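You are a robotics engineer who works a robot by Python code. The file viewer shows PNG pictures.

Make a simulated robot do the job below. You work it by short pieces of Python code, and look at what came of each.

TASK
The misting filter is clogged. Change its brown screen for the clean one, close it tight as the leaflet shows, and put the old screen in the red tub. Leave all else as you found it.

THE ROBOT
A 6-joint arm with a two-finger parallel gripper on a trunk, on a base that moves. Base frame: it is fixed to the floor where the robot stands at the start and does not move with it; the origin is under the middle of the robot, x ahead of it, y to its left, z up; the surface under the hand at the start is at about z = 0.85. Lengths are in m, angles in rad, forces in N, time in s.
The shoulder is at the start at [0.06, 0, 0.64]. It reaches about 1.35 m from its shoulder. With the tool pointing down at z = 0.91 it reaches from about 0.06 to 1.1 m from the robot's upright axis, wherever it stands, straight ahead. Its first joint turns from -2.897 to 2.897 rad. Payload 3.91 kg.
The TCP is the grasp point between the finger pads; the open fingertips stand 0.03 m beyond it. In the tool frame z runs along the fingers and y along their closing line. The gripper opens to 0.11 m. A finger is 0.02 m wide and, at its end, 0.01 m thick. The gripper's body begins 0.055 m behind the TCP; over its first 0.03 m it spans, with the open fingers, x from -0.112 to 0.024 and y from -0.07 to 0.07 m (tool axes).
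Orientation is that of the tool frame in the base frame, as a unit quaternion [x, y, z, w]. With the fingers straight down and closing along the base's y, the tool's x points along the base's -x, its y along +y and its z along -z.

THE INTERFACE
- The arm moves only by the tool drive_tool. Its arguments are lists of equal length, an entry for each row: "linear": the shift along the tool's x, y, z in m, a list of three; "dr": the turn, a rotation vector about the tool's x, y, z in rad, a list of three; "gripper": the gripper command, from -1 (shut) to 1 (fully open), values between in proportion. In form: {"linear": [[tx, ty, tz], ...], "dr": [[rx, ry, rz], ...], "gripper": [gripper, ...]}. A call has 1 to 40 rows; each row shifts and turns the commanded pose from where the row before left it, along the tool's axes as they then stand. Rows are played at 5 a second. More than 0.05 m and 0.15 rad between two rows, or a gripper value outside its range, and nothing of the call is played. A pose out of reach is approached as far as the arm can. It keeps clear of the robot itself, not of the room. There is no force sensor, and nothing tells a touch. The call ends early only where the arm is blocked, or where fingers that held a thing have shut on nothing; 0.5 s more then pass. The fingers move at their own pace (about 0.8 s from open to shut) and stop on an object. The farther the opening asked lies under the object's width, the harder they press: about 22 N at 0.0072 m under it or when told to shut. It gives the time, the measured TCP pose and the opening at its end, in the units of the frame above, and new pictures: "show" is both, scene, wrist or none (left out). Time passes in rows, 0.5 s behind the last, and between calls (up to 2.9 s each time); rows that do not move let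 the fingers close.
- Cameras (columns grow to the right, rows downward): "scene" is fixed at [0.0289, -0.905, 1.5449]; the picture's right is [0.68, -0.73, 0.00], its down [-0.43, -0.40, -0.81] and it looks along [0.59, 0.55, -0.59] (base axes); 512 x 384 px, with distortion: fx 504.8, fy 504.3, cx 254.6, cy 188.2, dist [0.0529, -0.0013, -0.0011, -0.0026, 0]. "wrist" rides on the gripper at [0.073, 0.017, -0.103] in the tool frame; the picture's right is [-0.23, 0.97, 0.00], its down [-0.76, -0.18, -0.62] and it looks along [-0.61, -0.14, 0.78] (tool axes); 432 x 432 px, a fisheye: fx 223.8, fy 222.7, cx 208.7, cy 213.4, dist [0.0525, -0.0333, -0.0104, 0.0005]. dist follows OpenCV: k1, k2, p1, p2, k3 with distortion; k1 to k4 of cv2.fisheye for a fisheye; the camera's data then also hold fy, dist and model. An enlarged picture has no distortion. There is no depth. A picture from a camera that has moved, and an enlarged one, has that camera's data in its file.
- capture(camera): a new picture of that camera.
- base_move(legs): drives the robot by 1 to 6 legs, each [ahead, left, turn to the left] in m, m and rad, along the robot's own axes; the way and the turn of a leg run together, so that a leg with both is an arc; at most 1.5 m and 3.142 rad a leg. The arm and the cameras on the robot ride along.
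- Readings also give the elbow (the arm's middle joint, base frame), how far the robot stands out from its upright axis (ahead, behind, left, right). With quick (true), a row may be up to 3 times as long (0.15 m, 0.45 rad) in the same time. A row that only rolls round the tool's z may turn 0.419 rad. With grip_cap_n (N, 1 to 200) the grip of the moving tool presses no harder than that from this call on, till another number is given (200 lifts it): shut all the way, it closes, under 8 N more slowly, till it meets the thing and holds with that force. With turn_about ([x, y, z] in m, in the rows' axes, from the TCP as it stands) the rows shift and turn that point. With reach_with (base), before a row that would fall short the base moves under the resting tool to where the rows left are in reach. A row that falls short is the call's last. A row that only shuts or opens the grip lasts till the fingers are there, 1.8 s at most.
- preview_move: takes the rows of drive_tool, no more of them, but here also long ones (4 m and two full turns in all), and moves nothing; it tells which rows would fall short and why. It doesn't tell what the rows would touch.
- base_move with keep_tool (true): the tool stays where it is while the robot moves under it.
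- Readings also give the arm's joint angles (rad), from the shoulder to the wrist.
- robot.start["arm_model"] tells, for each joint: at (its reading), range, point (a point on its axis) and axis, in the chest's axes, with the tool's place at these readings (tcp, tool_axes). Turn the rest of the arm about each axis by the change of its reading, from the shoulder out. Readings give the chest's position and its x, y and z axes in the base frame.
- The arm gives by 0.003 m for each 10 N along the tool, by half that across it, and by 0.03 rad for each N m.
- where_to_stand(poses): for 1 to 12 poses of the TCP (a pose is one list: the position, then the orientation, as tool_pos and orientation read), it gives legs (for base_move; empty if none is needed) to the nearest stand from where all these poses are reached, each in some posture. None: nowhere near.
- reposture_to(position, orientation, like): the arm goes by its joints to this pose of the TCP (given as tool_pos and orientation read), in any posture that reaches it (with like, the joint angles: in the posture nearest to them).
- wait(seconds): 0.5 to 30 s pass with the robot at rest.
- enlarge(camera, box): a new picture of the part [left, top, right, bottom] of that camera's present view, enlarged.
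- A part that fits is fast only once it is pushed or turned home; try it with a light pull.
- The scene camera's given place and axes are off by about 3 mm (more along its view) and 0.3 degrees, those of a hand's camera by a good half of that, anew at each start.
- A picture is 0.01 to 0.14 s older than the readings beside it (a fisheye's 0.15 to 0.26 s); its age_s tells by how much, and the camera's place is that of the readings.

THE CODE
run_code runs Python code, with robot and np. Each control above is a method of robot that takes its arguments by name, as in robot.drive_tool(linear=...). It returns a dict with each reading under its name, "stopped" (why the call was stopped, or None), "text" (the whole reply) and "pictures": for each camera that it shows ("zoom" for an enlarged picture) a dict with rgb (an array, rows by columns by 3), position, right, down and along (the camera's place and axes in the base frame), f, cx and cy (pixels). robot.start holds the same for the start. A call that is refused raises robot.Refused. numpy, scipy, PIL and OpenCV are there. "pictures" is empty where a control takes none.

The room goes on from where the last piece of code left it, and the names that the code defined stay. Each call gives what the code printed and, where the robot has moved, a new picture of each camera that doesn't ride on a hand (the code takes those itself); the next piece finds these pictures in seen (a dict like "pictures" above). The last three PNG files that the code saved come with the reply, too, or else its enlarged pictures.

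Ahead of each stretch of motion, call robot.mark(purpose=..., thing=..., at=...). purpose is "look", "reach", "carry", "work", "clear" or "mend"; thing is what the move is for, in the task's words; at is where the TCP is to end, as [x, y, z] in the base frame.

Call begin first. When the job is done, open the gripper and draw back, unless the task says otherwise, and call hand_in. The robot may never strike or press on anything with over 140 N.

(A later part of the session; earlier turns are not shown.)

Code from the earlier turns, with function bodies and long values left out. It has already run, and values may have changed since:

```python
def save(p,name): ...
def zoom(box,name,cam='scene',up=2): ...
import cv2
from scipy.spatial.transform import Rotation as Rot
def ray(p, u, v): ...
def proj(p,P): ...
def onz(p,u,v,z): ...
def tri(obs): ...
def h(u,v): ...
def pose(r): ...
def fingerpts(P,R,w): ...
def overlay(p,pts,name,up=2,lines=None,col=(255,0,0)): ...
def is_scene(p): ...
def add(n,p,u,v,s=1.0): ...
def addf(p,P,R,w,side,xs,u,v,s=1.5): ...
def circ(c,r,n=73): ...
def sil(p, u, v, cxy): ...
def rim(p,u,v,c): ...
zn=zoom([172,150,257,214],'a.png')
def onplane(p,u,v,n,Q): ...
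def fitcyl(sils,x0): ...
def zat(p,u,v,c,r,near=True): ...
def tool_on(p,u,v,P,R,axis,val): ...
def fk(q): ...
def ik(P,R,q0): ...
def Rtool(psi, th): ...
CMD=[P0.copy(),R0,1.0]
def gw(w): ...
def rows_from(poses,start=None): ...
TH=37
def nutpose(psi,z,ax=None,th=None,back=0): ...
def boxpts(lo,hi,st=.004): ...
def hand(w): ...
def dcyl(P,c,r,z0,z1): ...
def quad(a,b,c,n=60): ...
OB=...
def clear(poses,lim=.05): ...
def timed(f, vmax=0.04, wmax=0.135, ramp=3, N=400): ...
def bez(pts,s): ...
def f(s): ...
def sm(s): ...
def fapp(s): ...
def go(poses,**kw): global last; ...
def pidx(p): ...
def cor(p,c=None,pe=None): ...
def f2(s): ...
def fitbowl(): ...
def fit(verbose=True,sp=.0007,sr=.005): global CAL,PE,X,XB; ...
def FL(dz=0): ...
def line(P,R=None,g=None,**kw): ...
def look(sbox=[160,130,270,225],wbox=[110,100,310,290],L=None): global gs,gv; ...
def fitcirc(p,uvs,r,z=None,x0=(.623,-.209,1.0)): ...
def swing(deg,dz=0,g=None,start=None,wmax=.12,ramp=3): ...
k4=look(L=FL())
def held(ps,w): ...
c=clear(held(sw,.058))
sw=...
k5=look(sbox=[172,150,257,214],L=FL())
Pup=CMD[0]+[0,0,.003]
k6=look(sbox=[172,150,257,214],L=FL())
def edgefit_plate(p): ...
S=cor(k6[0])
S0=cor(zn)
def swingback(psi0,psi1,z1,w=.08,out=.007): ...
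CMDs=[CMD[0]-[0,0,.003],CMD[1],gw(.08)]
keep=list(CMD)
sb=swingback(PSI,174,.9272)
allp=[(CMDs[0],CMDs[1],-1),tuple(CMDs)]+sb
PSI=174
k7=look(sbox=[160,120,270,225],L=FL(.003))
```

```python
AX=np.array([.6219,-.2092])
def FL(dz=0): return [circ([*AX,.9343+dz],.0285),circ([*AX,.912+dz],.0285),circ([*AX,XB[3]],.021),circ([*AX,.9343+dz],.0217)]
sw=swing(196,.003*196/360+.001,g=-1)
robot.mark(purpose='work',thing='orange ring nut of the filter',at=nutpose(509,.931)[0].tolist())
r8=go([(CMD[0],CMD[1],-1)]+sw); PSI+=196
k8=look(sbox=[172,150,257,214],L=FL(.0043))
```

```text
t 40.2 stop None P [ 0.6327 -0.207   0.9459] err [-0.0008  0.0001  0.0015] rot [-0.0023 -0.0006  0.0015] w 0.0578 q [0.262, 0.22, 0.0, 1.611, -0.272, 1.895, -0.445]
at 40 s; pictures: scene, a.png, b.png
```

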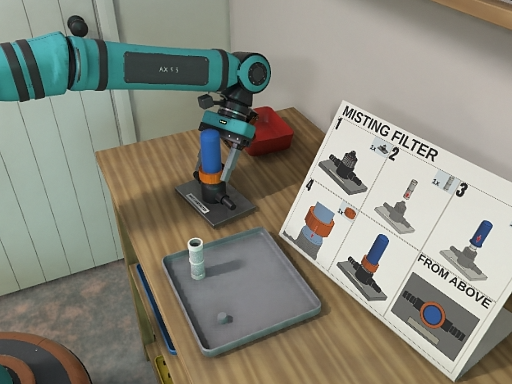

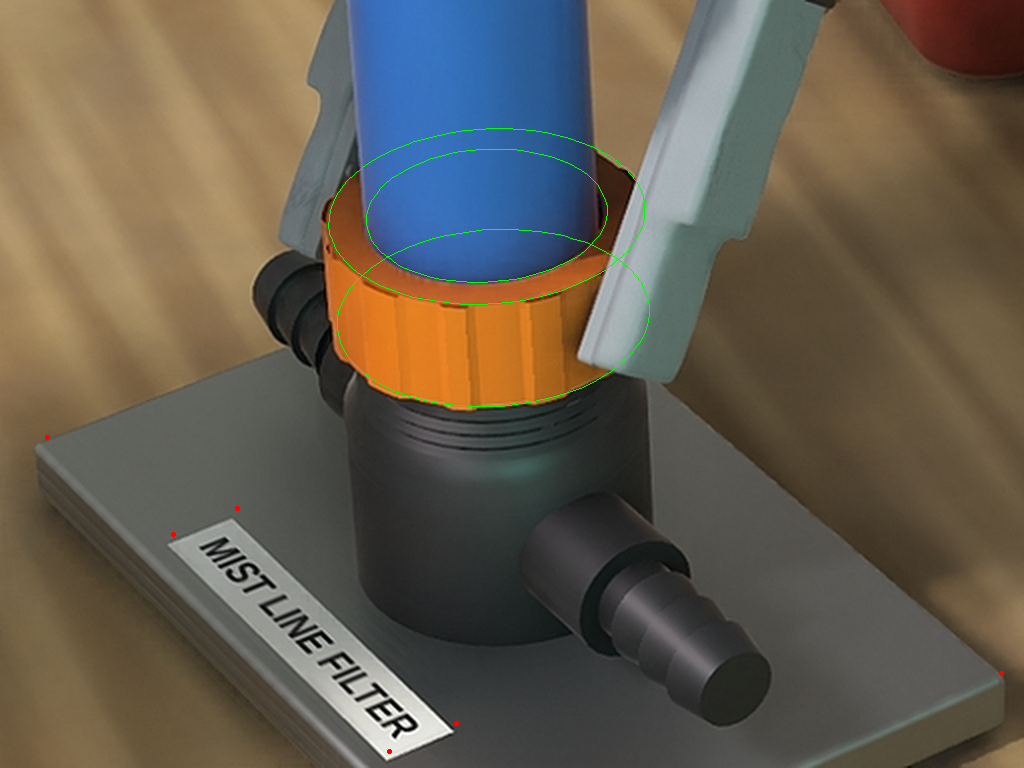

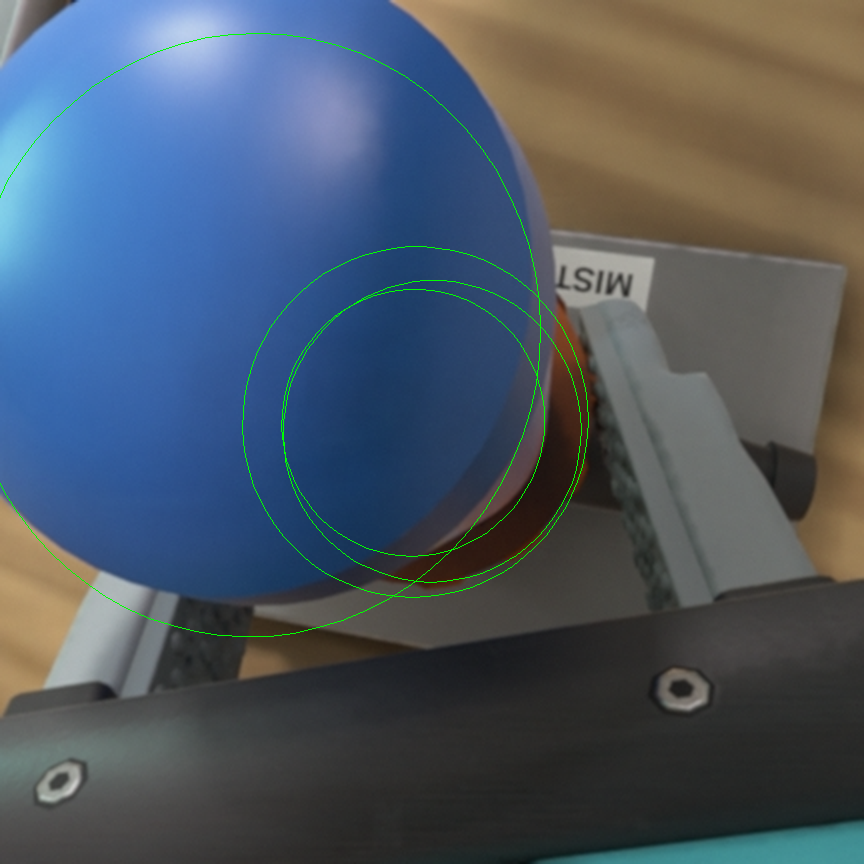

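```python
AX0=np.array([.623,-.2087]); ZL=X['l1'][2]
def rect(p,c,half=.06,res=.00025,z=None):
    n=int(2*half/res); g=(np.arange(n)-n/2)*res; xx,yy=np.meshgrid(c[0]+g,c[1]+g)
    uv=proj(cor(p),np.stack([xx.ravel(),yy.ravel(),np.full(n*n,ZL if z is None else z)],1)).reshape(n,n,2).astype(np.float32)
    return cv2.remap(cv2.cvtColor(p['rgb'],cv2.COLOR_RGB2GRAY),uv[...,0],uv[...,1],cv2.INTER_LINEAR)
LC=np.mean([X[k] for k in ('l1','l2','l3','l4')],0)
def label(p):
    im=cv2.GaussianBlur(rect(p,LC),(0,0),1.5); n=im.shape[0]
    m=np.zeros_like(im); cv2.fillConvexPoly(m,np.int32([(X[k][:2]-LC[:2])/.00025+n/2 for k in ('l1','l2','l4','l3')]),1); m=cv2.dilate(m,np.ones((41,41),np.uint8))
    v=im[m>0]; t=(np.percentile(v,85)+np.percentile(v,25))/2
    cs,_=cv2.findContours(((im>t)).astype(np.uint8),cv2.RETR_EXTERNAL,cv2.CHAIN_APPROX_NONE)
    c=min(cs,key=lambda c:abs(cv2.contourArea(c)-17900)+50*np.linalg.norm(c.reshape(-1,2).mean(0)-n/2)); M=cv2.moments(cv2.convexHull(c))
    return LC[:2]+(np.array([M['m10'],M['m01']])/M['m00']-n/2)*.00025,.5*np.arctan2(2*M['mu11'],M['mu20']-M['mu02']),M['m00']
lab0=label(zn)
def axis_now(p):
    c,a,A=label(p); da=a-lab0[1]; Rz=np.array([[np.cos(da),-np.sin(da)],[np.sin(da),np.cos(da)]])
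    ax=c+Rz@(AX0-lab0[0]); print('axis',ax,'turn deg',round(np.degrees(da),2),'area',round(A/lab0[2],3)); return ax
for k in (k4,k5,k6,k7,k8): a=axis_now(k[0])
print('nut bottom rise',zat(k8[0],487,408,a,.0283)-.912,'top',zat(k8[0],485,305,a,.0283)-.9342)
AX=(AX+a)/2
sw=swing(139,.003*139/360+.002,g=-1)
r9=go(sw); PSI+=139
k9=look(sbox=[172,150,257,214]); a=axis_now(k9[0]); 
def FL(dz=0,ax=None):
    ax=AX if ax is None else ax
    return [circ([*ax,.9343+dz],.0285),circ([*ax,.912+dz],.0285),circ([*ax,XB[3]],.021),circ([*ax,.9343+dz],.0217)]
overlay(cor(k9[0]),None,'a.png',lines=FL(.0055,a))
```

```text
axis [ 0.6229 -0.2082] turn deg 0.05 area 0.993
axis [ 0.6218 -0.2099] turn deg 0.33 area 1.022
axis [ 0.6222 -0.2095] turn deg 0.28 area 1.016
axis [ 0.6221 -0.2094] turn deg 0.1 area 1.008
axis [ 0.6209 -0.2101] turn deg 0.67 area 1.015
nut bottom rise 0.004838665295699429 top 0.004977247756783987
t 45.3 stop None P [ 0.6097 -0.2036  0.9465] err [-0.0008 -0.     -0.0011] rot [ 0.0029 -0.0012  0.002 ] w 0.0578 q [0.309, -0.201, 0.0, 2.072, -0.223, 0.651, -2.773]
axis [ 0.6209 -0.2101] turn deg 0.61 area 1.019
at 45 s; pictures: scene, b.png, a.png
```

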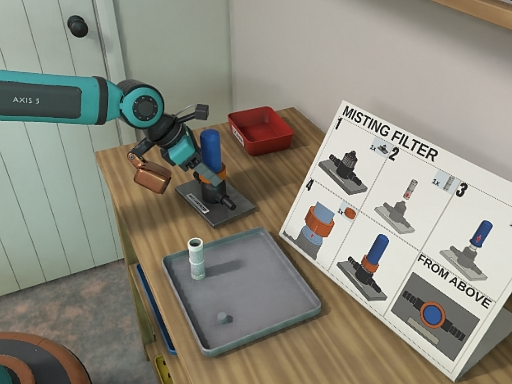

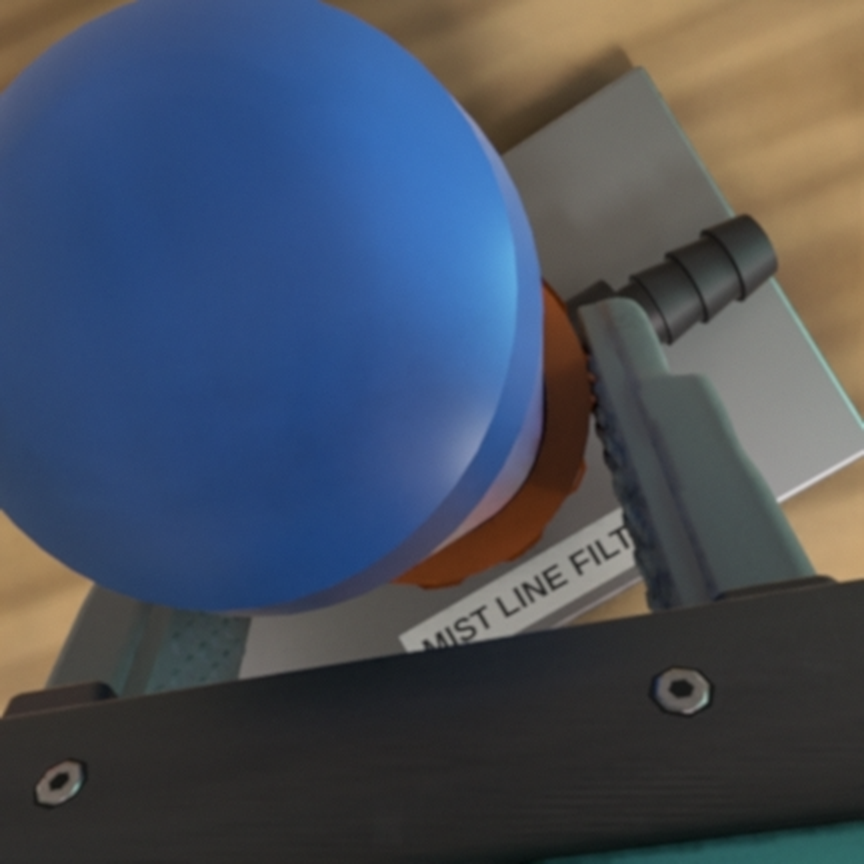

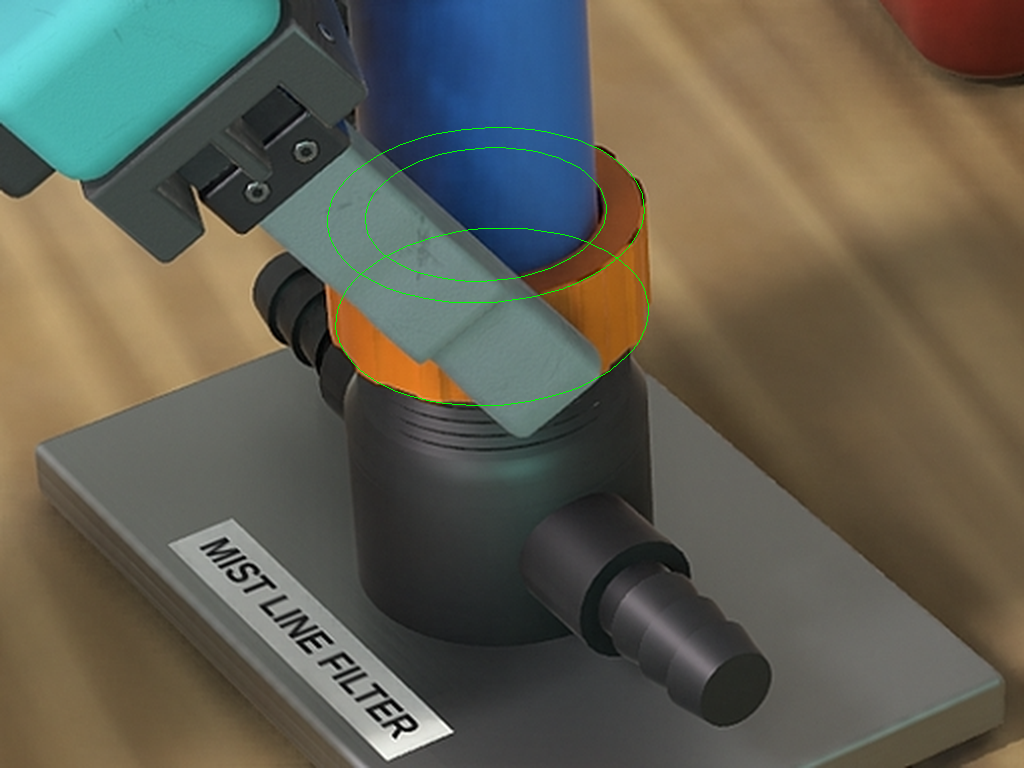

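```python
Pup=CMD[0]+[0,0,.0022]
robot.mark(purpose='work',thing='orange ring nut of the filter',at=Pup.tolist())
r10=go([(Pup,CMD[1],-1)])
k10=look(sbox=[172,150,257,214]); a=axis_now(k10[0]); overlay(cor(k10[0]),None,'a.png',lines=FL(.0055,a))
```

```text
t 45.8 stop None P [ 0.6097 -0.2037  0.9465] err [-0.0008 -0.0001 -0.0033] rot [0.0054 0.0008 0.003 ] w 0.0578 q [0.309, -0.201, 0.0, 2.07, -0.222, 0.651, -2.775]
axis [ 0.6209 -0.2101] turn deg 0.61 area 1.019
at 46 s; pictures: scene, b.png, a.png
```

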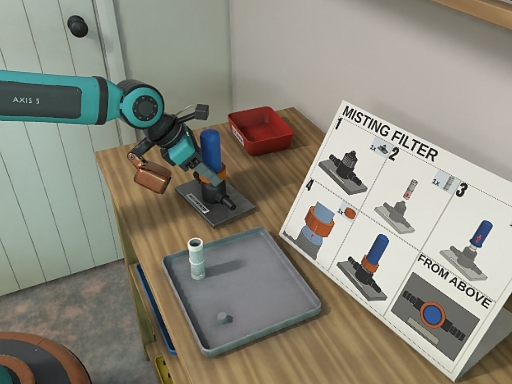

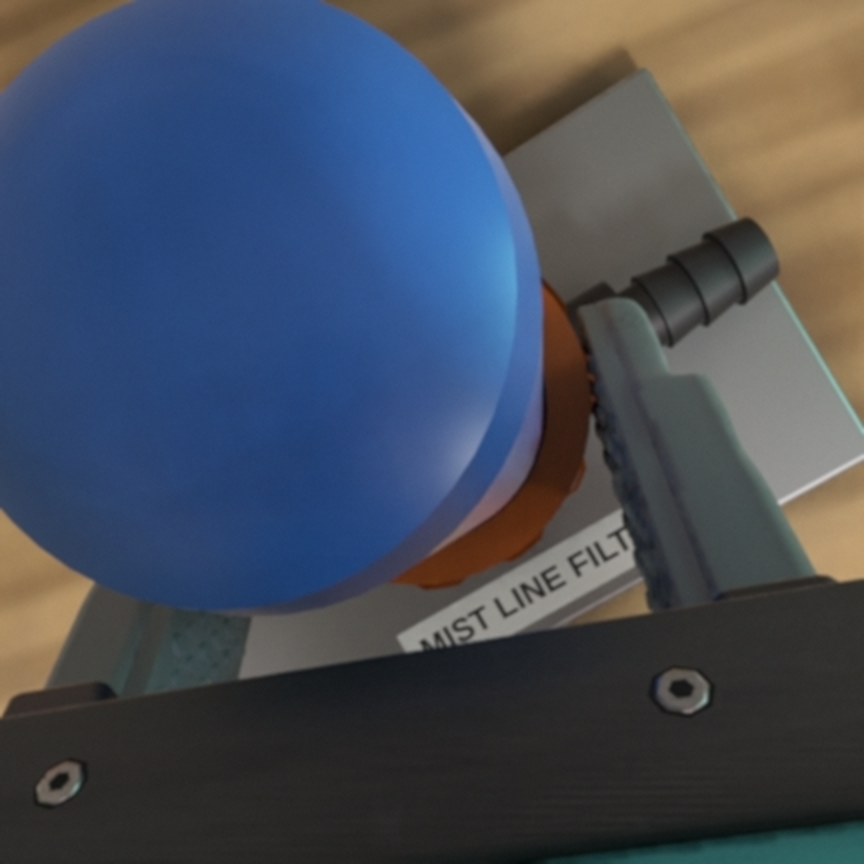

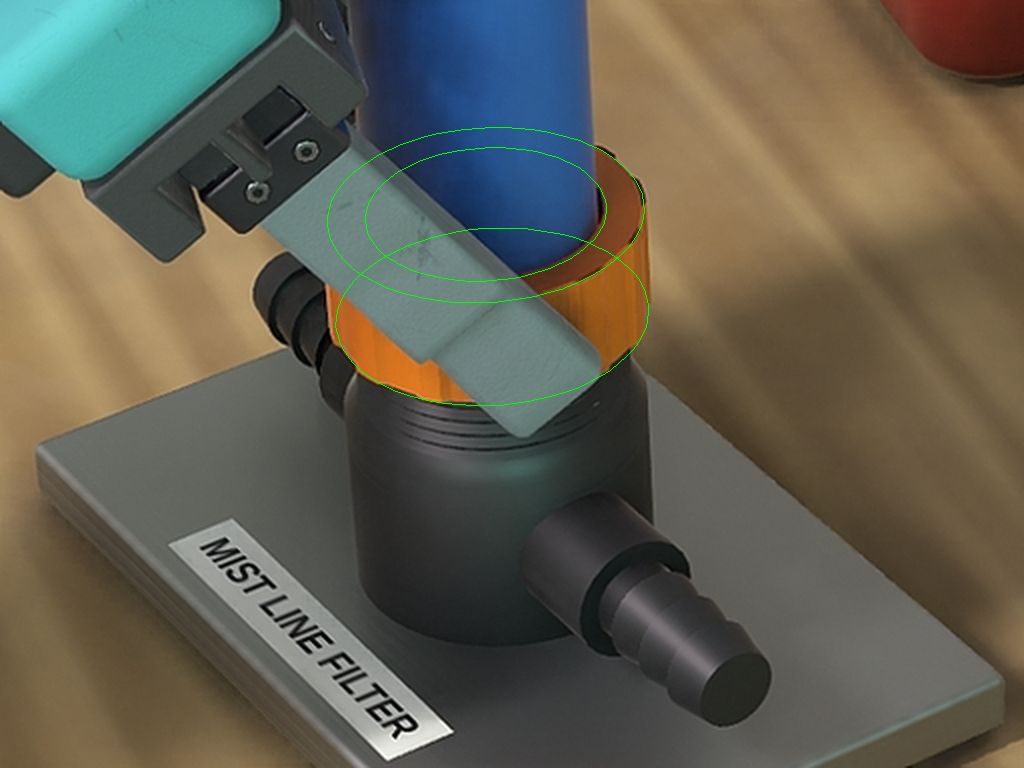

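```python
AX=np.array([.6212,-.2099])
def swingback(psi0,psi1,z1,w=.08,out=.006):
    Pa,Ra=CMD[0].copy(),CMD[1]; pn,rn=nutpose(psi0,z1); dp=Pa-pn; dr=(Ra*rn.inv()).as_rotvec()
    def f(s):
        k=sm(s/.12)*sm((.97-s)/.2); p,r=nutpose(psi0+(psi1-psi0)*s,z1,back=out*k); e=1-sm(s/.12)
        return p+dp*e,Rot.from_rotvec(dr*e)*r,gw(w)
    return timed(f,wmax=.1485,ramp=2)
robot.mark(purpose='reach',thing='orange ring nut of the filter',at=nutpose(184,.9305)[0].tolist())
Pd=CMD[0]-[0,0,.0033]
go([(Pd,CMD[1],-1),(Pd,CMD[1],gw(.08))])
sb=swingback(PSI,184,.9305); print(len(sb),clear(sb))
r11=go(sb); PSI=184
k11=look(sbox=[160,120,270,225]); a=axis_now(k11[0]); overlay(cor(k11[0]),None,'a.png',lines=FL(.0055,a))
```

```text
t 46.5 stop None P [ 0.6103 -0.2055  0.9485] err [-0.0002 -0.0019  0.002 ] rot [0.0041 0.0031 0.0022] w 0.0796 q [0.311, -0.199, 0.0, 2.068, -0.22, 0.654, -2.78]
40 {'bowl': (0.0052, 'body', 37), 'fbody': (0.0151, 'fing', 37), 'barbs': (0.0201, 'fing', 39), 'leaf': (0.0307, 'copper', 24)}
t 55.1 stop None P [ 0.6088 -0.212   0.9464] err [-0.0002 -0.0012  0.0013] rot [0.0017 0.0023 0.0004] w 0.0796 q [0.478, -0.178, 0.0, 2.053, 0.476, 0.752, 2.328]
axis [ 0.6179 -0.228 ] turn deg -2.77 area 0.596
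at 55 s; pictures: scene, b.png, a.png
```

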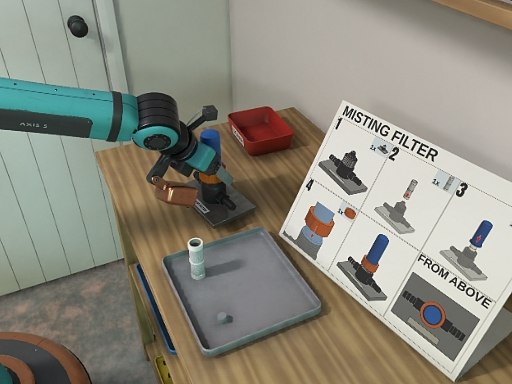

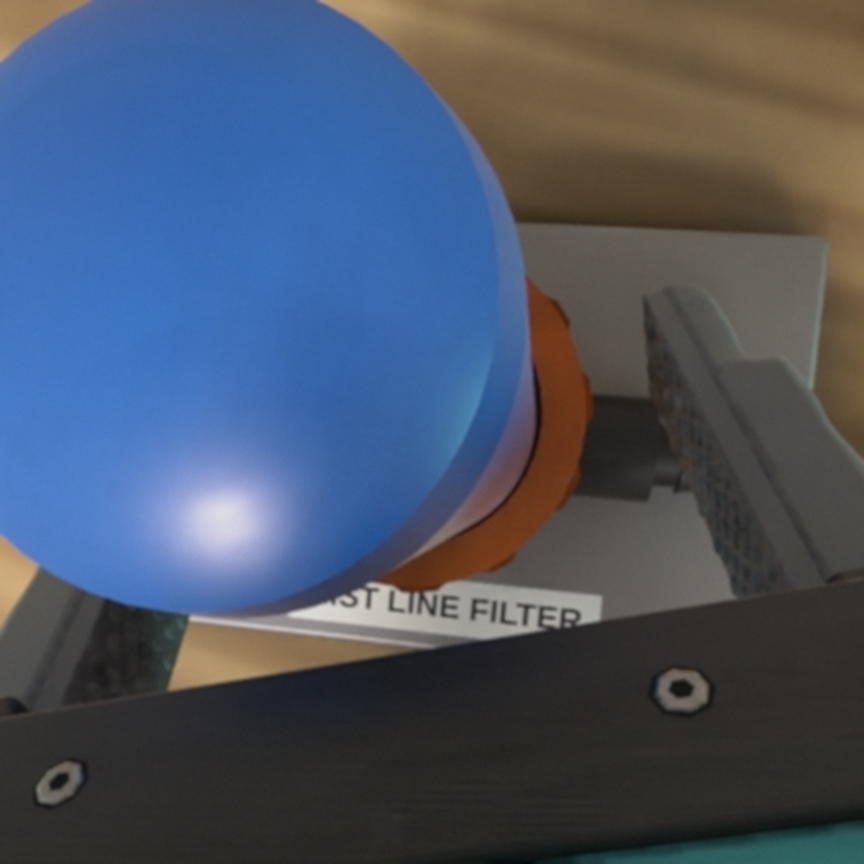

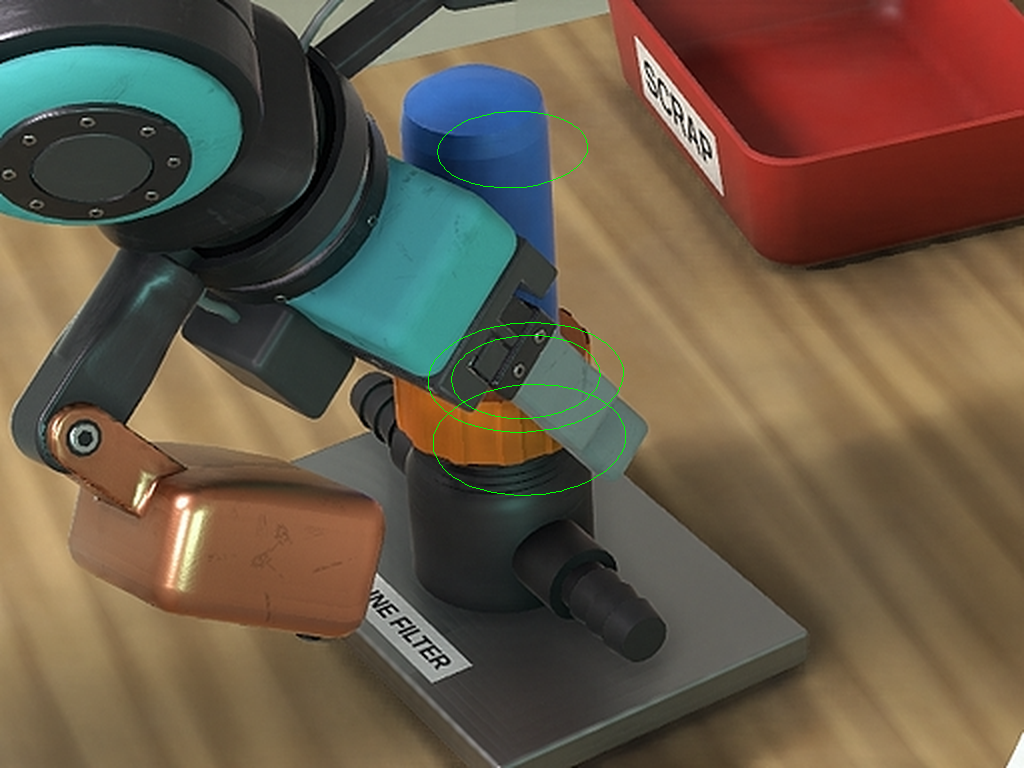

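```python
sw=swing(186,.003*186/360+.004,g=-1)
robot.mark(purpose='work',thing='orange ring nut of the filter',at=sw[-1][0].tolist())
r12=go([(CMD[0],CMD[1],-1)]+sw); PSI+=186
k12=look(sbox=[172,150,257,214]); a=axis_now(k12[0]); overlay(cor(k12[0]),None,'a.png',lines=FL(.0075,a))
```

```text
t 62.2 stop None P [ 0.6323 -0.2085  0.9521] err [-0.0009 -0.0007  0.0015] rot [0.0059 0.0001 0.0008] w 0.0573 q [0.265, 0.216, 0.0, 1.604, -0.271, 1.904, -0.454]
axis [ 0.62   -0.2103] turn deg 1.08 area 1.017
at 62 s; pictures: scene, b.png, a.png
```

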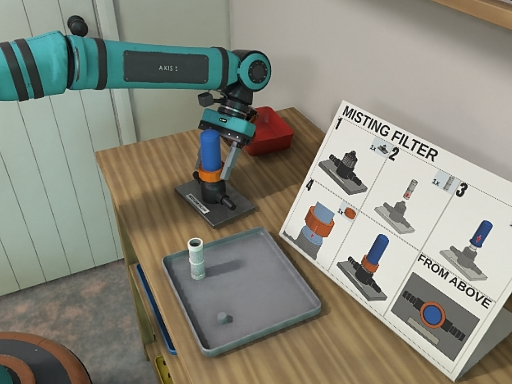

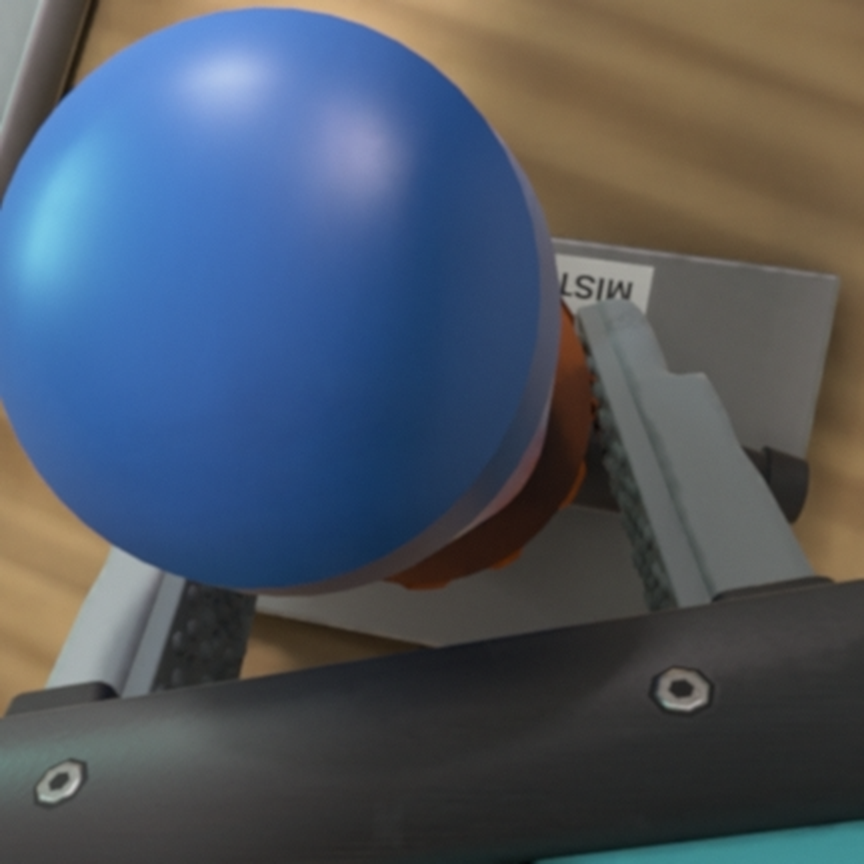

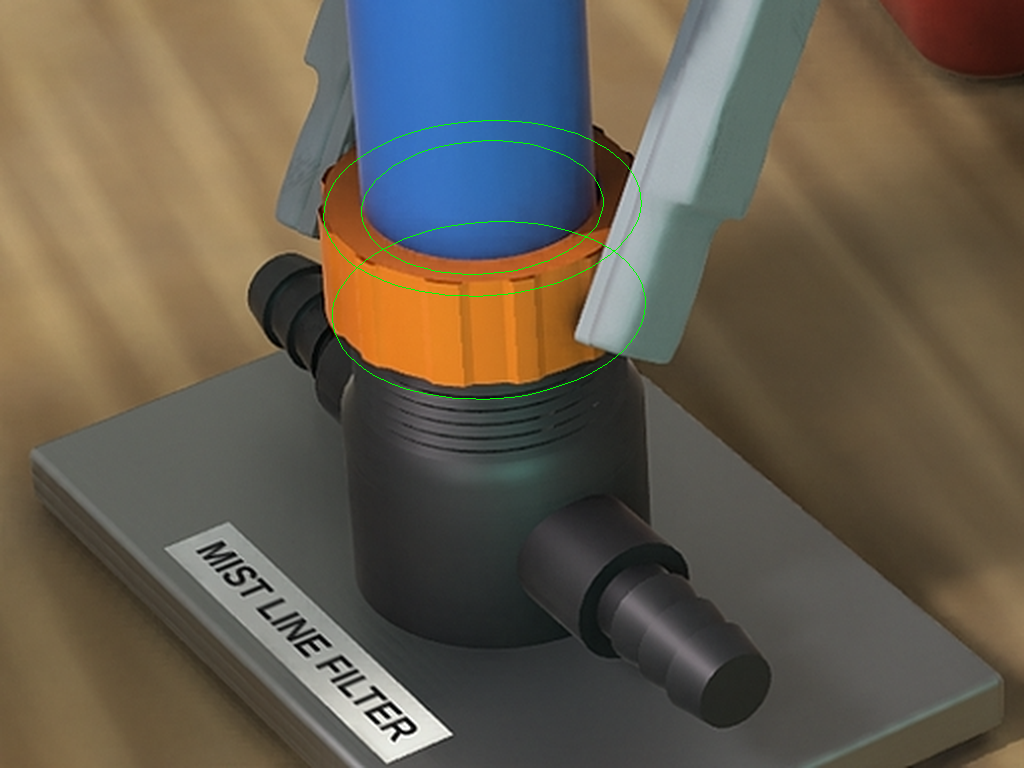

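```python
AX=np.array([.6205,-.2102])
print('nut bottom',zat(k12[0],485,386,a,.0285),'top',zat(k12[0],485,281,a,.0285))
Pa,Ra=CMD[0].copy(),CMD[1]; c=np.array([*AX,0])
def f(s):
    D=Rot.from_euler('z',60*(1-(1-min(s/.25,1))**2),degrees=True)
    return c+D.apply(Pa-c)+[0,0,.07*s],D*Ra,-1
up=timed(f,vmax=.009,wmax=.11); print(len(up),robot.preview_move(**rows_from(up))['text'])
robot.mark(purpose='carry',thing='orange ring nut of the filter',at=[.652,-.032,.881])
r13=go(up); PSI+=60
k13=look(sbox=[160,115,270,225]); a=axis_now(k13[0]); overlay(cor(k13[0]),None,'a.png',lines=FL(.08,a))
```

```text
nut bottom 0.9223335447049095 top 0.9449274913343411
19 every row is in reach
t 66.4 stop None P [ 0.6239 -0.1982  1.0206] err [-0.0009 -0.0003 -0.    ] rot [ 0.0006  0.0059 -0.0008] w 0.0573 q [0.136, 0.024, 0.0, 1.71, -0.628, 1.569, -1.302]
axis [ 0.6202 -0.2101] turn deg 1.1 area 0.992
at 66 s; pictures: scene, b.png, a.png
```

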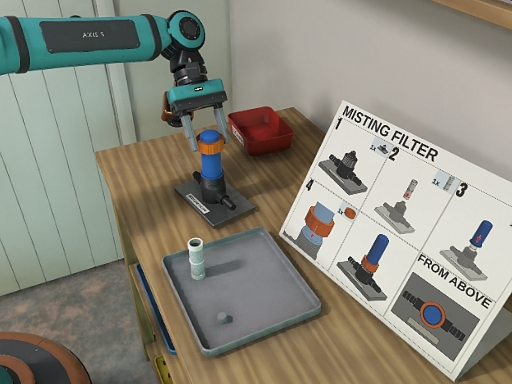

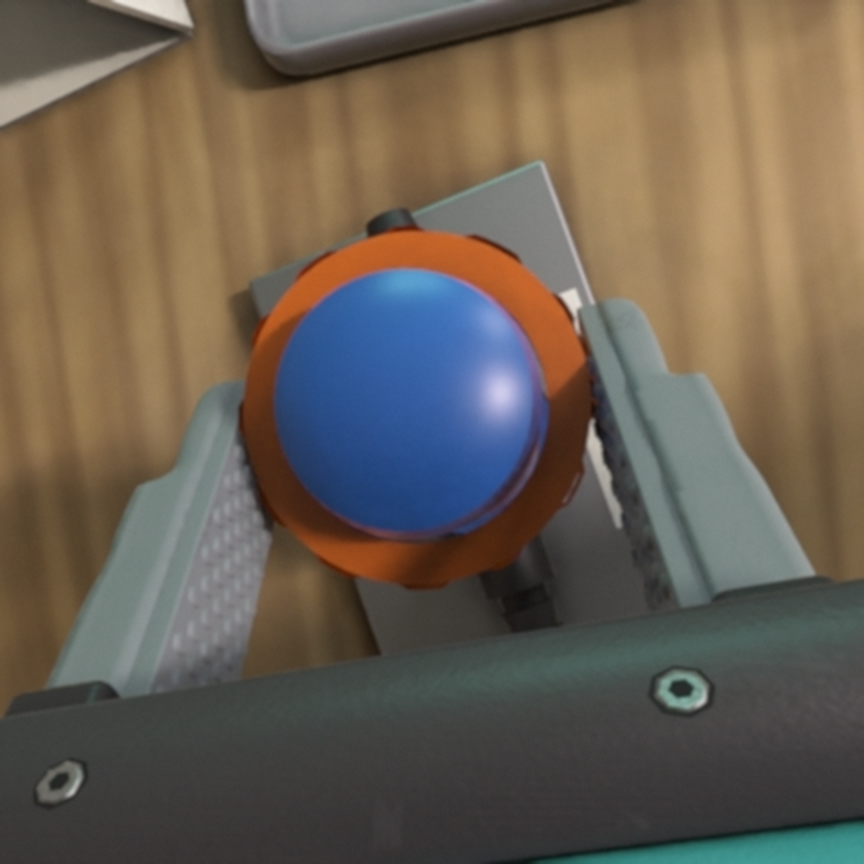

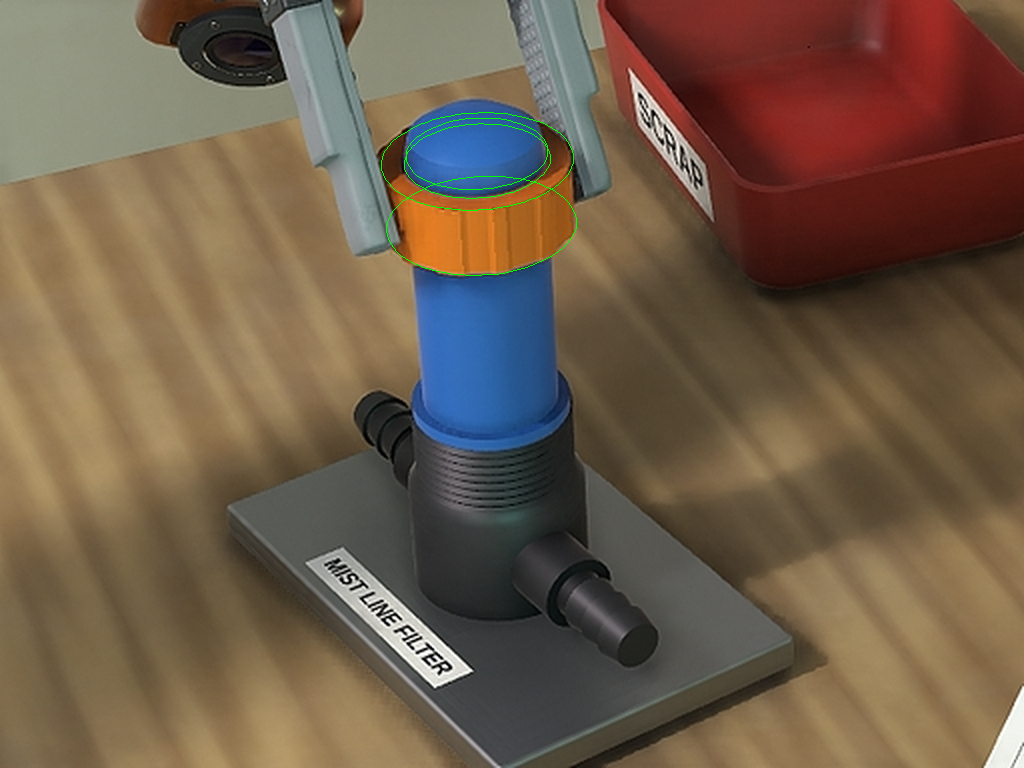

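```python
NUTREF=(CMD[0].copy(),CMD[1],a.copy(),k13)
def rounded(pts,rad):
    pts=[np.array(p,float) for p in pts]; out=[pts[0]]
    rad=[rad]*(len(pts)-2) if np.isscalar(rad) else rad
    for i in range(1,len(pts)-1):
        a,b,c=pts[i-1],pts[i],pts[i+1]; la,lc=np.linalg.norm(a-b),np.linalg.norm(c-b)
        ra=min(rad[i-1],la*(.5 if i>1 else .98)); rc=min(rad[i-1],lc*(.5 if i<len(pts)-2 else .98))
        out+=[bez([b+(a-b)/la*ra,b,b+(c-b)/lc*rc],s) for s in np.linspace(0,1,25)]
    out.append(pts[-1]); out=np.array(out); L=np.concatenate([[0],np.cumsum(np.linalg.norm(np.diff(out,axis=0),axis=1)+1e-9)])
    return (lambda s:np.array([np.interp(s*L[-1],L,out[:,k]) for k in range(3)])),L[-1]
def timed2(f,vmax=.04,wmax=.135,acc=.008,dec=.006,N=600):
    # rows with bounded speed and bounded change of speed
    S=np.linspace(0,1,N+1); Q=[f(s) for s in S]
    c=np.concatenate([[0],np.cumsum([max(np.linalg.norm(b[0]-a[0])/vmax,(a[1].inv()*b[1]).magnitude()/wmax,1e-9) for a,b in zip(Q[:-1],Q[1:])])])
    n=2
    while True:
        v=np.minimum(1,np.minimum((np.arange(n)+.6)*acc/vmax,(np.arange(n)[::-1]+.4)*dec/vmax))
        if v.sum()>=c[-1]: break
        n+=1
    return [f(s) for s in np.interp(np.cumsum(v)/v.sum()*c[-1],c,S)]
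def path(pts,rad=.04,Rf=None,gf=None,**kw):
    pf,L=rounded([CMD[0]]+list(pts),rad); Ra,ga=CMD[1],CMD[2]
    return timed2(lambda s:(pf(s),Ra if Rf is None else Rf(s),ga if gf is None else gf(s)),**kw)
off=CMD[0][:2]-AX; NP=np.array([.65,-.045])
ps=path([[*CMD[0][:2],1.092],[*(NP+off),1.06],[*(NP+off),.884]],rad=[.027,.09])
print(len(ps),clear(held(ps,.058))); print(robot.preview_move(**rows_from(ps))['text'])
print(np.array([p for p,_,_ in ps])[:9])
r14=go(ps)
k14=look(sbox=[130,105,240,190],wbox=[110,100,310,290])
overlay(cor(k14[0]),None,'a.png',lines=[circ([*NP,.850],.029)])
```

```text
16 {'bowl': (0.0078, 'fing', 0), 'table': (0.0, 'fing', 15)}
every row is in reach
[[ 0.6248 -0.1979  1.0251]
 [ 0.6248 -0.1979  1.037 ]
 [ 0.6248 -0.1979  1.0565]
 [ 0.6256 -0.1931  1.0823]
 [ 0.6314 -0.1611  1.0849]
 [ 0.6378 -0.125   1.0779]
 [ 0.6441 -0.0895  1.0683]
 [ 0.6496 -0.0591  1.0479]
 [ 0.653  -0.0399  1.0165]]
t 70.7 stop None P [ 0.6534 -0.0332  0.8851] err [-0.0009 -0.0005  0.0011] rot [ 0.0006  0.0059 -0.0008] w 0.0573 q [-0.129, 0.12, 0.0, 1.855, -0.564, 1.513, -0.958]
at 71 s; pictures: scene, b.png, a.png
```

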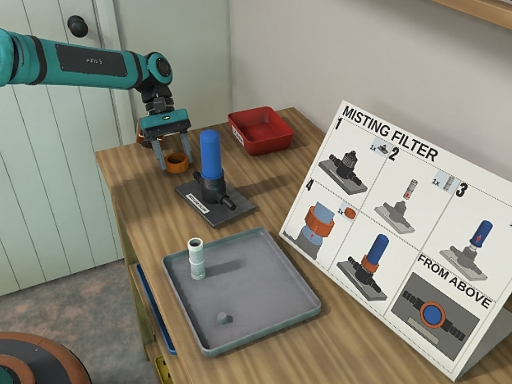

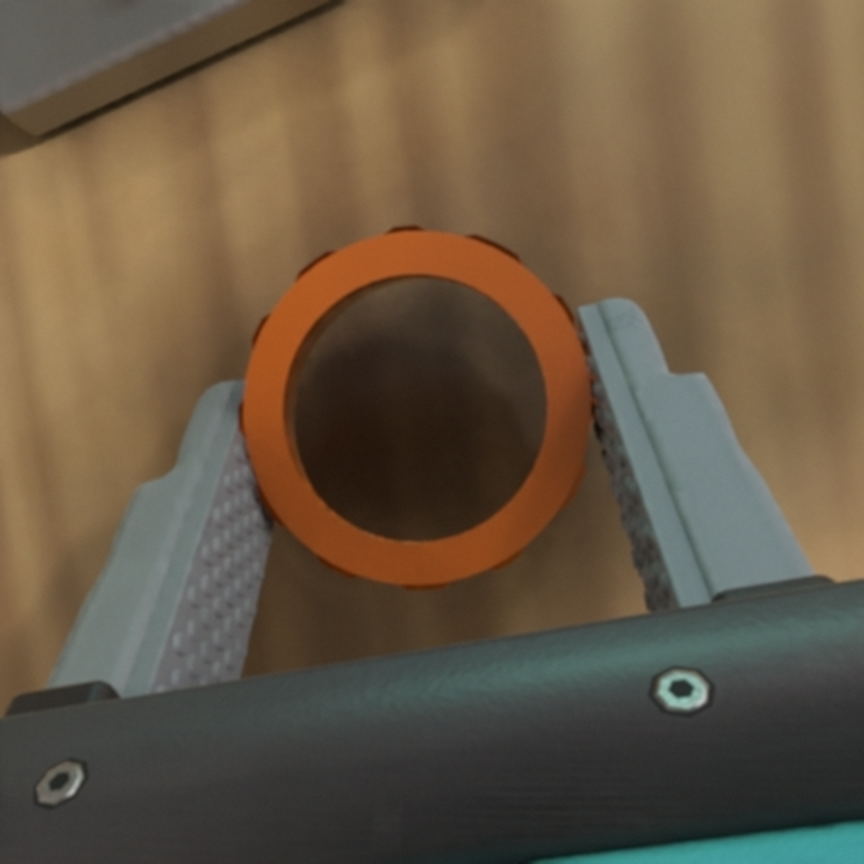

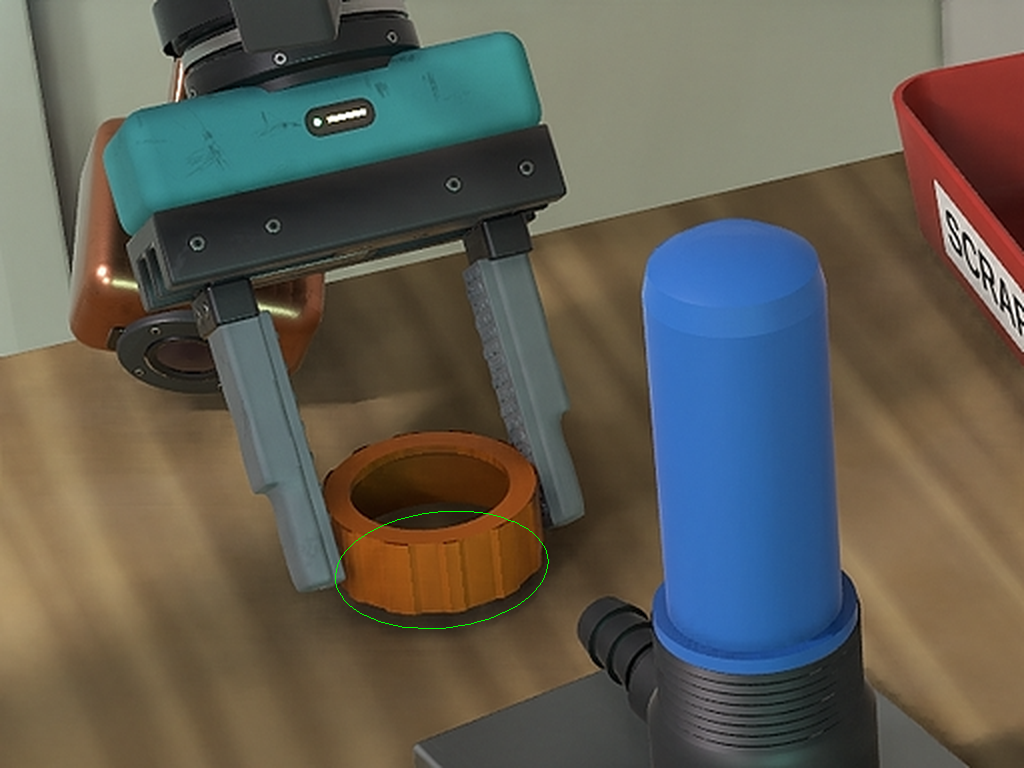

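```python
AX=np.array([.6202,-.2101])
rf=(sil(k14[0],652,620,AX)+sil(k14[0],861,605,AX))/2
print('flange r',rf,'top',zat(k14[0],755,661,AX,rf),'bottom',zat(k14[0],755,674,AX,rf))
Pn=CMD[0].copy(); Pn[2]=.8797; Rn=CMD[1]
r15=go([(Pn+[0,0,.0015],Rn,-1),(Pn,Rn,-1),(Pn,Rn,-1)])
NUTDOWN=(Pn.copy(),Rn,r15)
robot.mark(purpose='clear',thing='orange ring nut of the filter',at=(Pn+[0,0,.06]).tolist())
r16=go([(Pn,Rn,gw(.078))])
k16=look(sbox=[130,105,240,190],wbox=[110,100,310,290])
PV=340; RV=Rtool(PV,0)
ps=path([[Pn[0],Pn[1],1.0],[.635,-.11,1.115],[*AX,1.115],[*AX,1.04]],rad=[.07,.06,.05],Rf=lambda s:Rtool(430+(PV-430)*sm((s-.08)/.8),TH*(1-sm((s-.08)/.8))))
print(len(ps),clear(ps),robot.preview_move(**rows_from(ps))['text'])
```

```text
flange r 0.025117614033345892 top 0.9301703207541716 bottom 0.9264331511073494
t 71.5 stop None P [ 0.6518 -0.033   0.8802] err [-0.0025 -0.0003  0.0005] rot [-0.0021  0.0063 -0.0006] w 0.0573 q [-0.129, 0.122, 0.0, 1.859, -0.564, 1.51, -0.955]
t 72.0 stop None P [ 0.6519 -0.0334  0.88  ] err [-0.0024 -0.0007  0.0003] rot [-0.0026  0.006  -0.0022] w 0.0783 q [-0.129, 0.122, 0.0, 1.859, -0.565, 1.51, -0.955]
22 {'table': (0.0003, 'fing', 0), 'bowl': (0.0181, 'fing', 21)} every row is in reach
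at 72 s; pictures: scene, a.png, b.png
```

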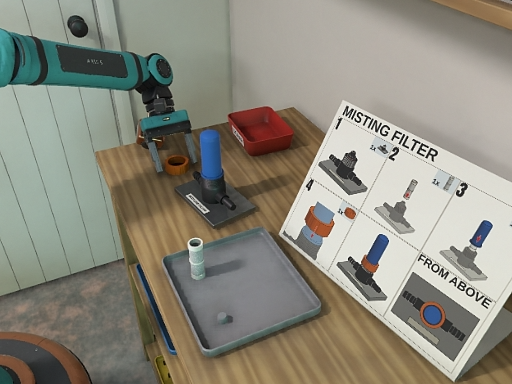

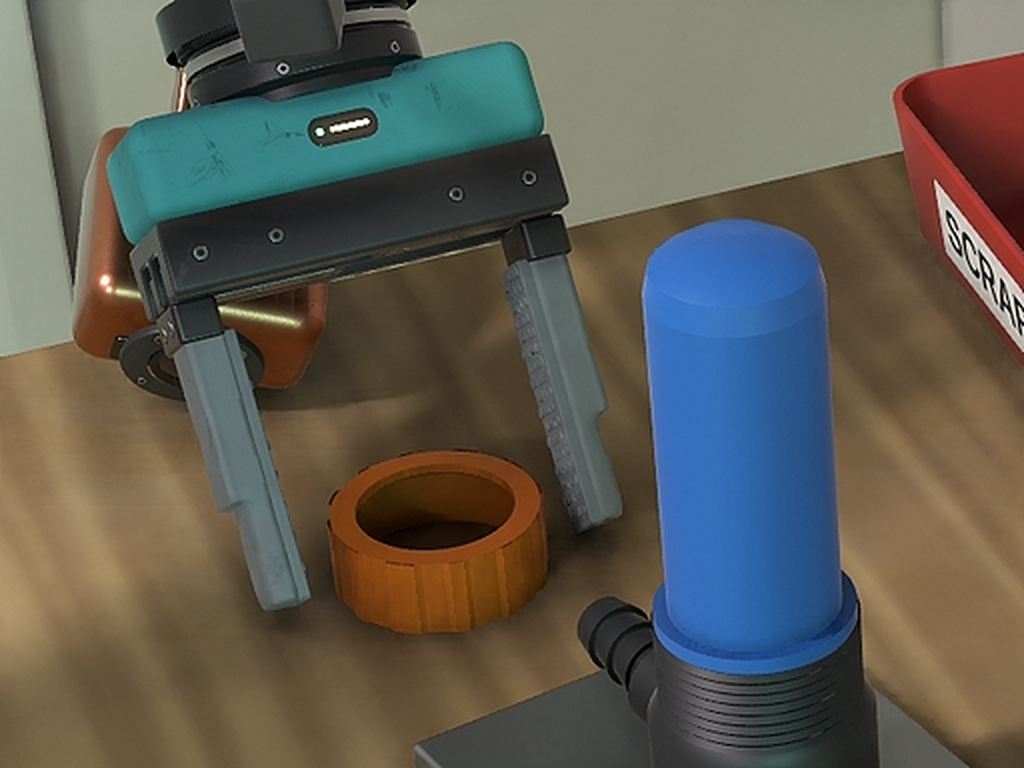

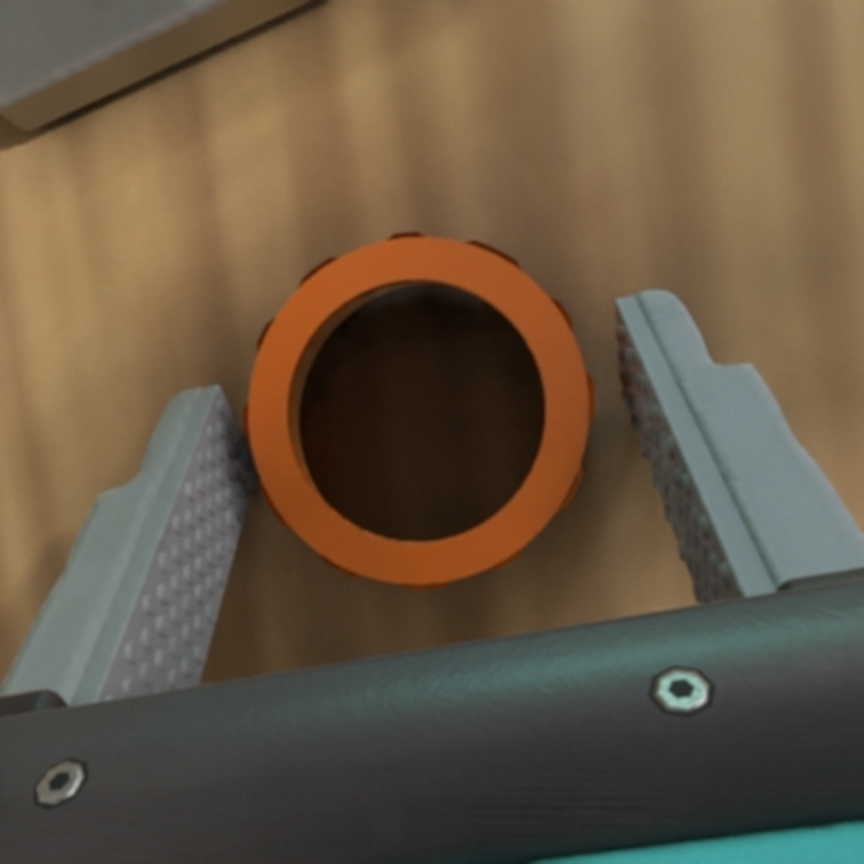

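```python
OB['nut']=lambda P:dcyl(P,NP,.0295,.85,.873)
robot.mark(purpose='reach',thing='blue bowl of the filter',at=[*AX,1.0])
r17=go(ps)
k17=look(sbox=[160,105,270,225],wbox=[130,100,300,290]); a=axis_now(k17[0])
def BL(ax=None,dz=0):
    ax=AX if ax is None else ax
    return [circ([*ax,.9302+dz],.0251),circ([*ax,.9266+dz],.0251),circ([*ax,XB[3]+dz],.021),circ([*ax,XB[5]+dz],XB[4])]
overlay(cor(k17[0]),fingerpts(*pose(r17),r17['grip_width']),'a.png',lines=BL()); overlay(cor(k17[1]),None,'b.png',lines=BL())
```

```text
t 77.4 stop None P [ 0.6193 -0.212   1.041 ] err [-0.0009 -0.0019  0.001 ] rot [0.0003 0.002  0.0013] w 0.0783 q [0.363, 0.0, 0.0, 1.627, 0.002, 1.515, -0.016]
axis [ 0.6202 -0.2098] turn deg 1.09 area 1.02
at 77 s; pictures: scene, a.png, b.png
```

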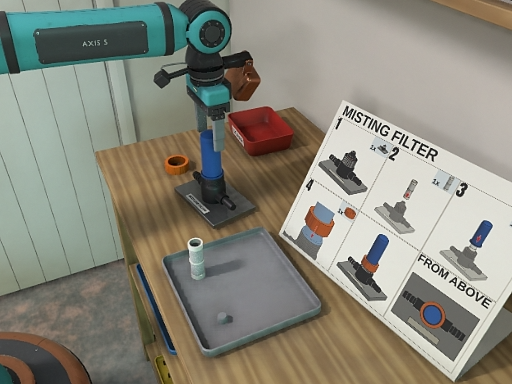

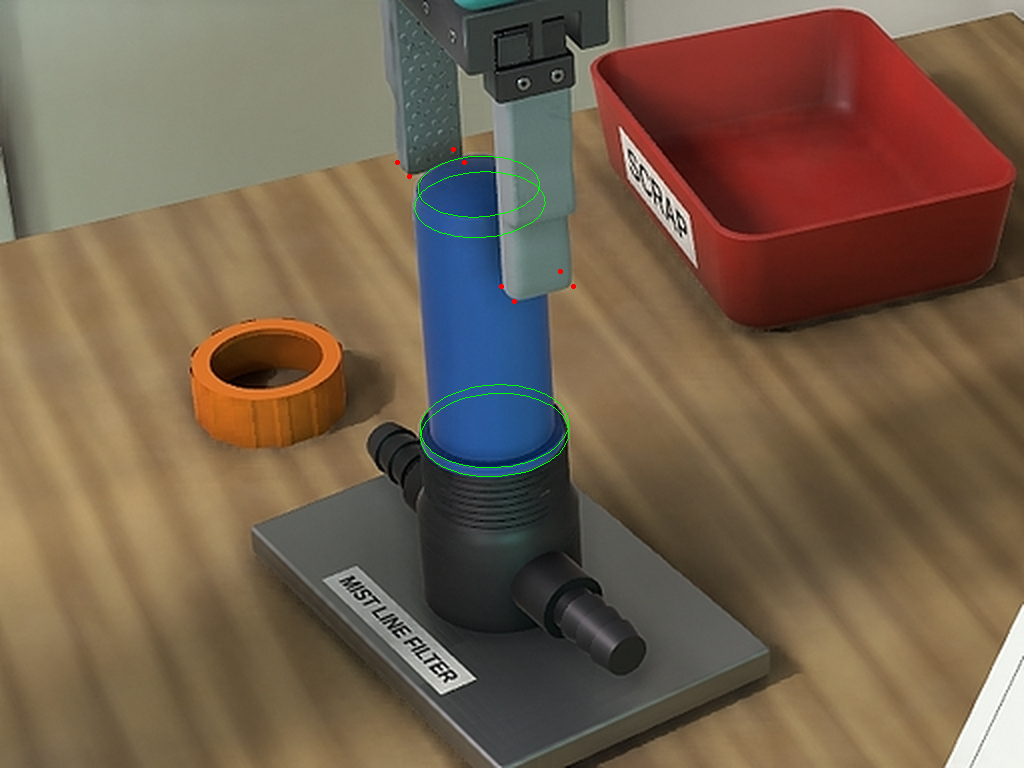

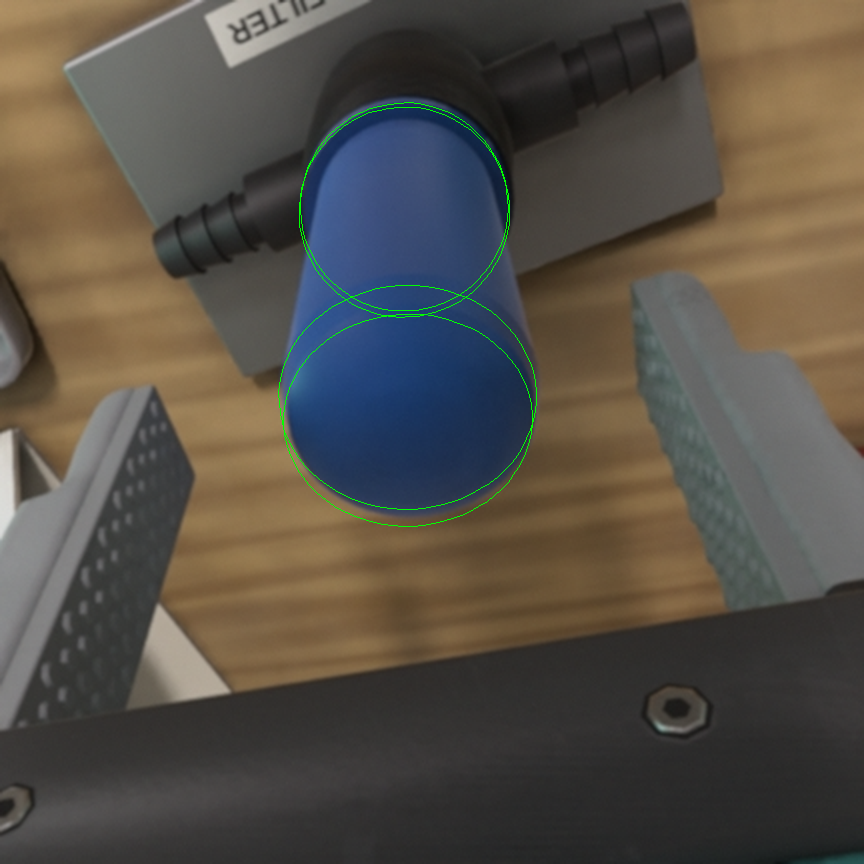

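```python
def tcam(p,r):
    P,R=pose(r); q=cor(p); Ri=R.inv()
    q['position']=Ri.apply(q['position']-P)
    for k in ('right','down','along'): q[k]=Ri.apply(q[k])
    return q
T=tcam(k17[1],r17); print(T['position'])
c1=fitcirc(T,[(288,400),(532,400),(408,514),(408,303),(320,480)],XB[4],x0=(0,0,.017)); print(c1)
c2=fitcirc(T,[(303,200),(510,200),(405,99)],.0251,z=1.041-.9302); print(c2)
print(RV.apply(c1[0]))
```

```text
[ 0.0748  0.0179 -0.1032]
(array([0.    , 0.0025, 0.0206]), array([ 0.0193, -0.0283,  0.054 ,  0.0164, -0.0617]))
(array([0.001 , 0.0029, 0.1108]), array([-0.491 , -0.4887,  0.1241]))
[ 0.0008  0.0024 -0.0206]
at 77 s; pictures: none, as the robot has not moved
```

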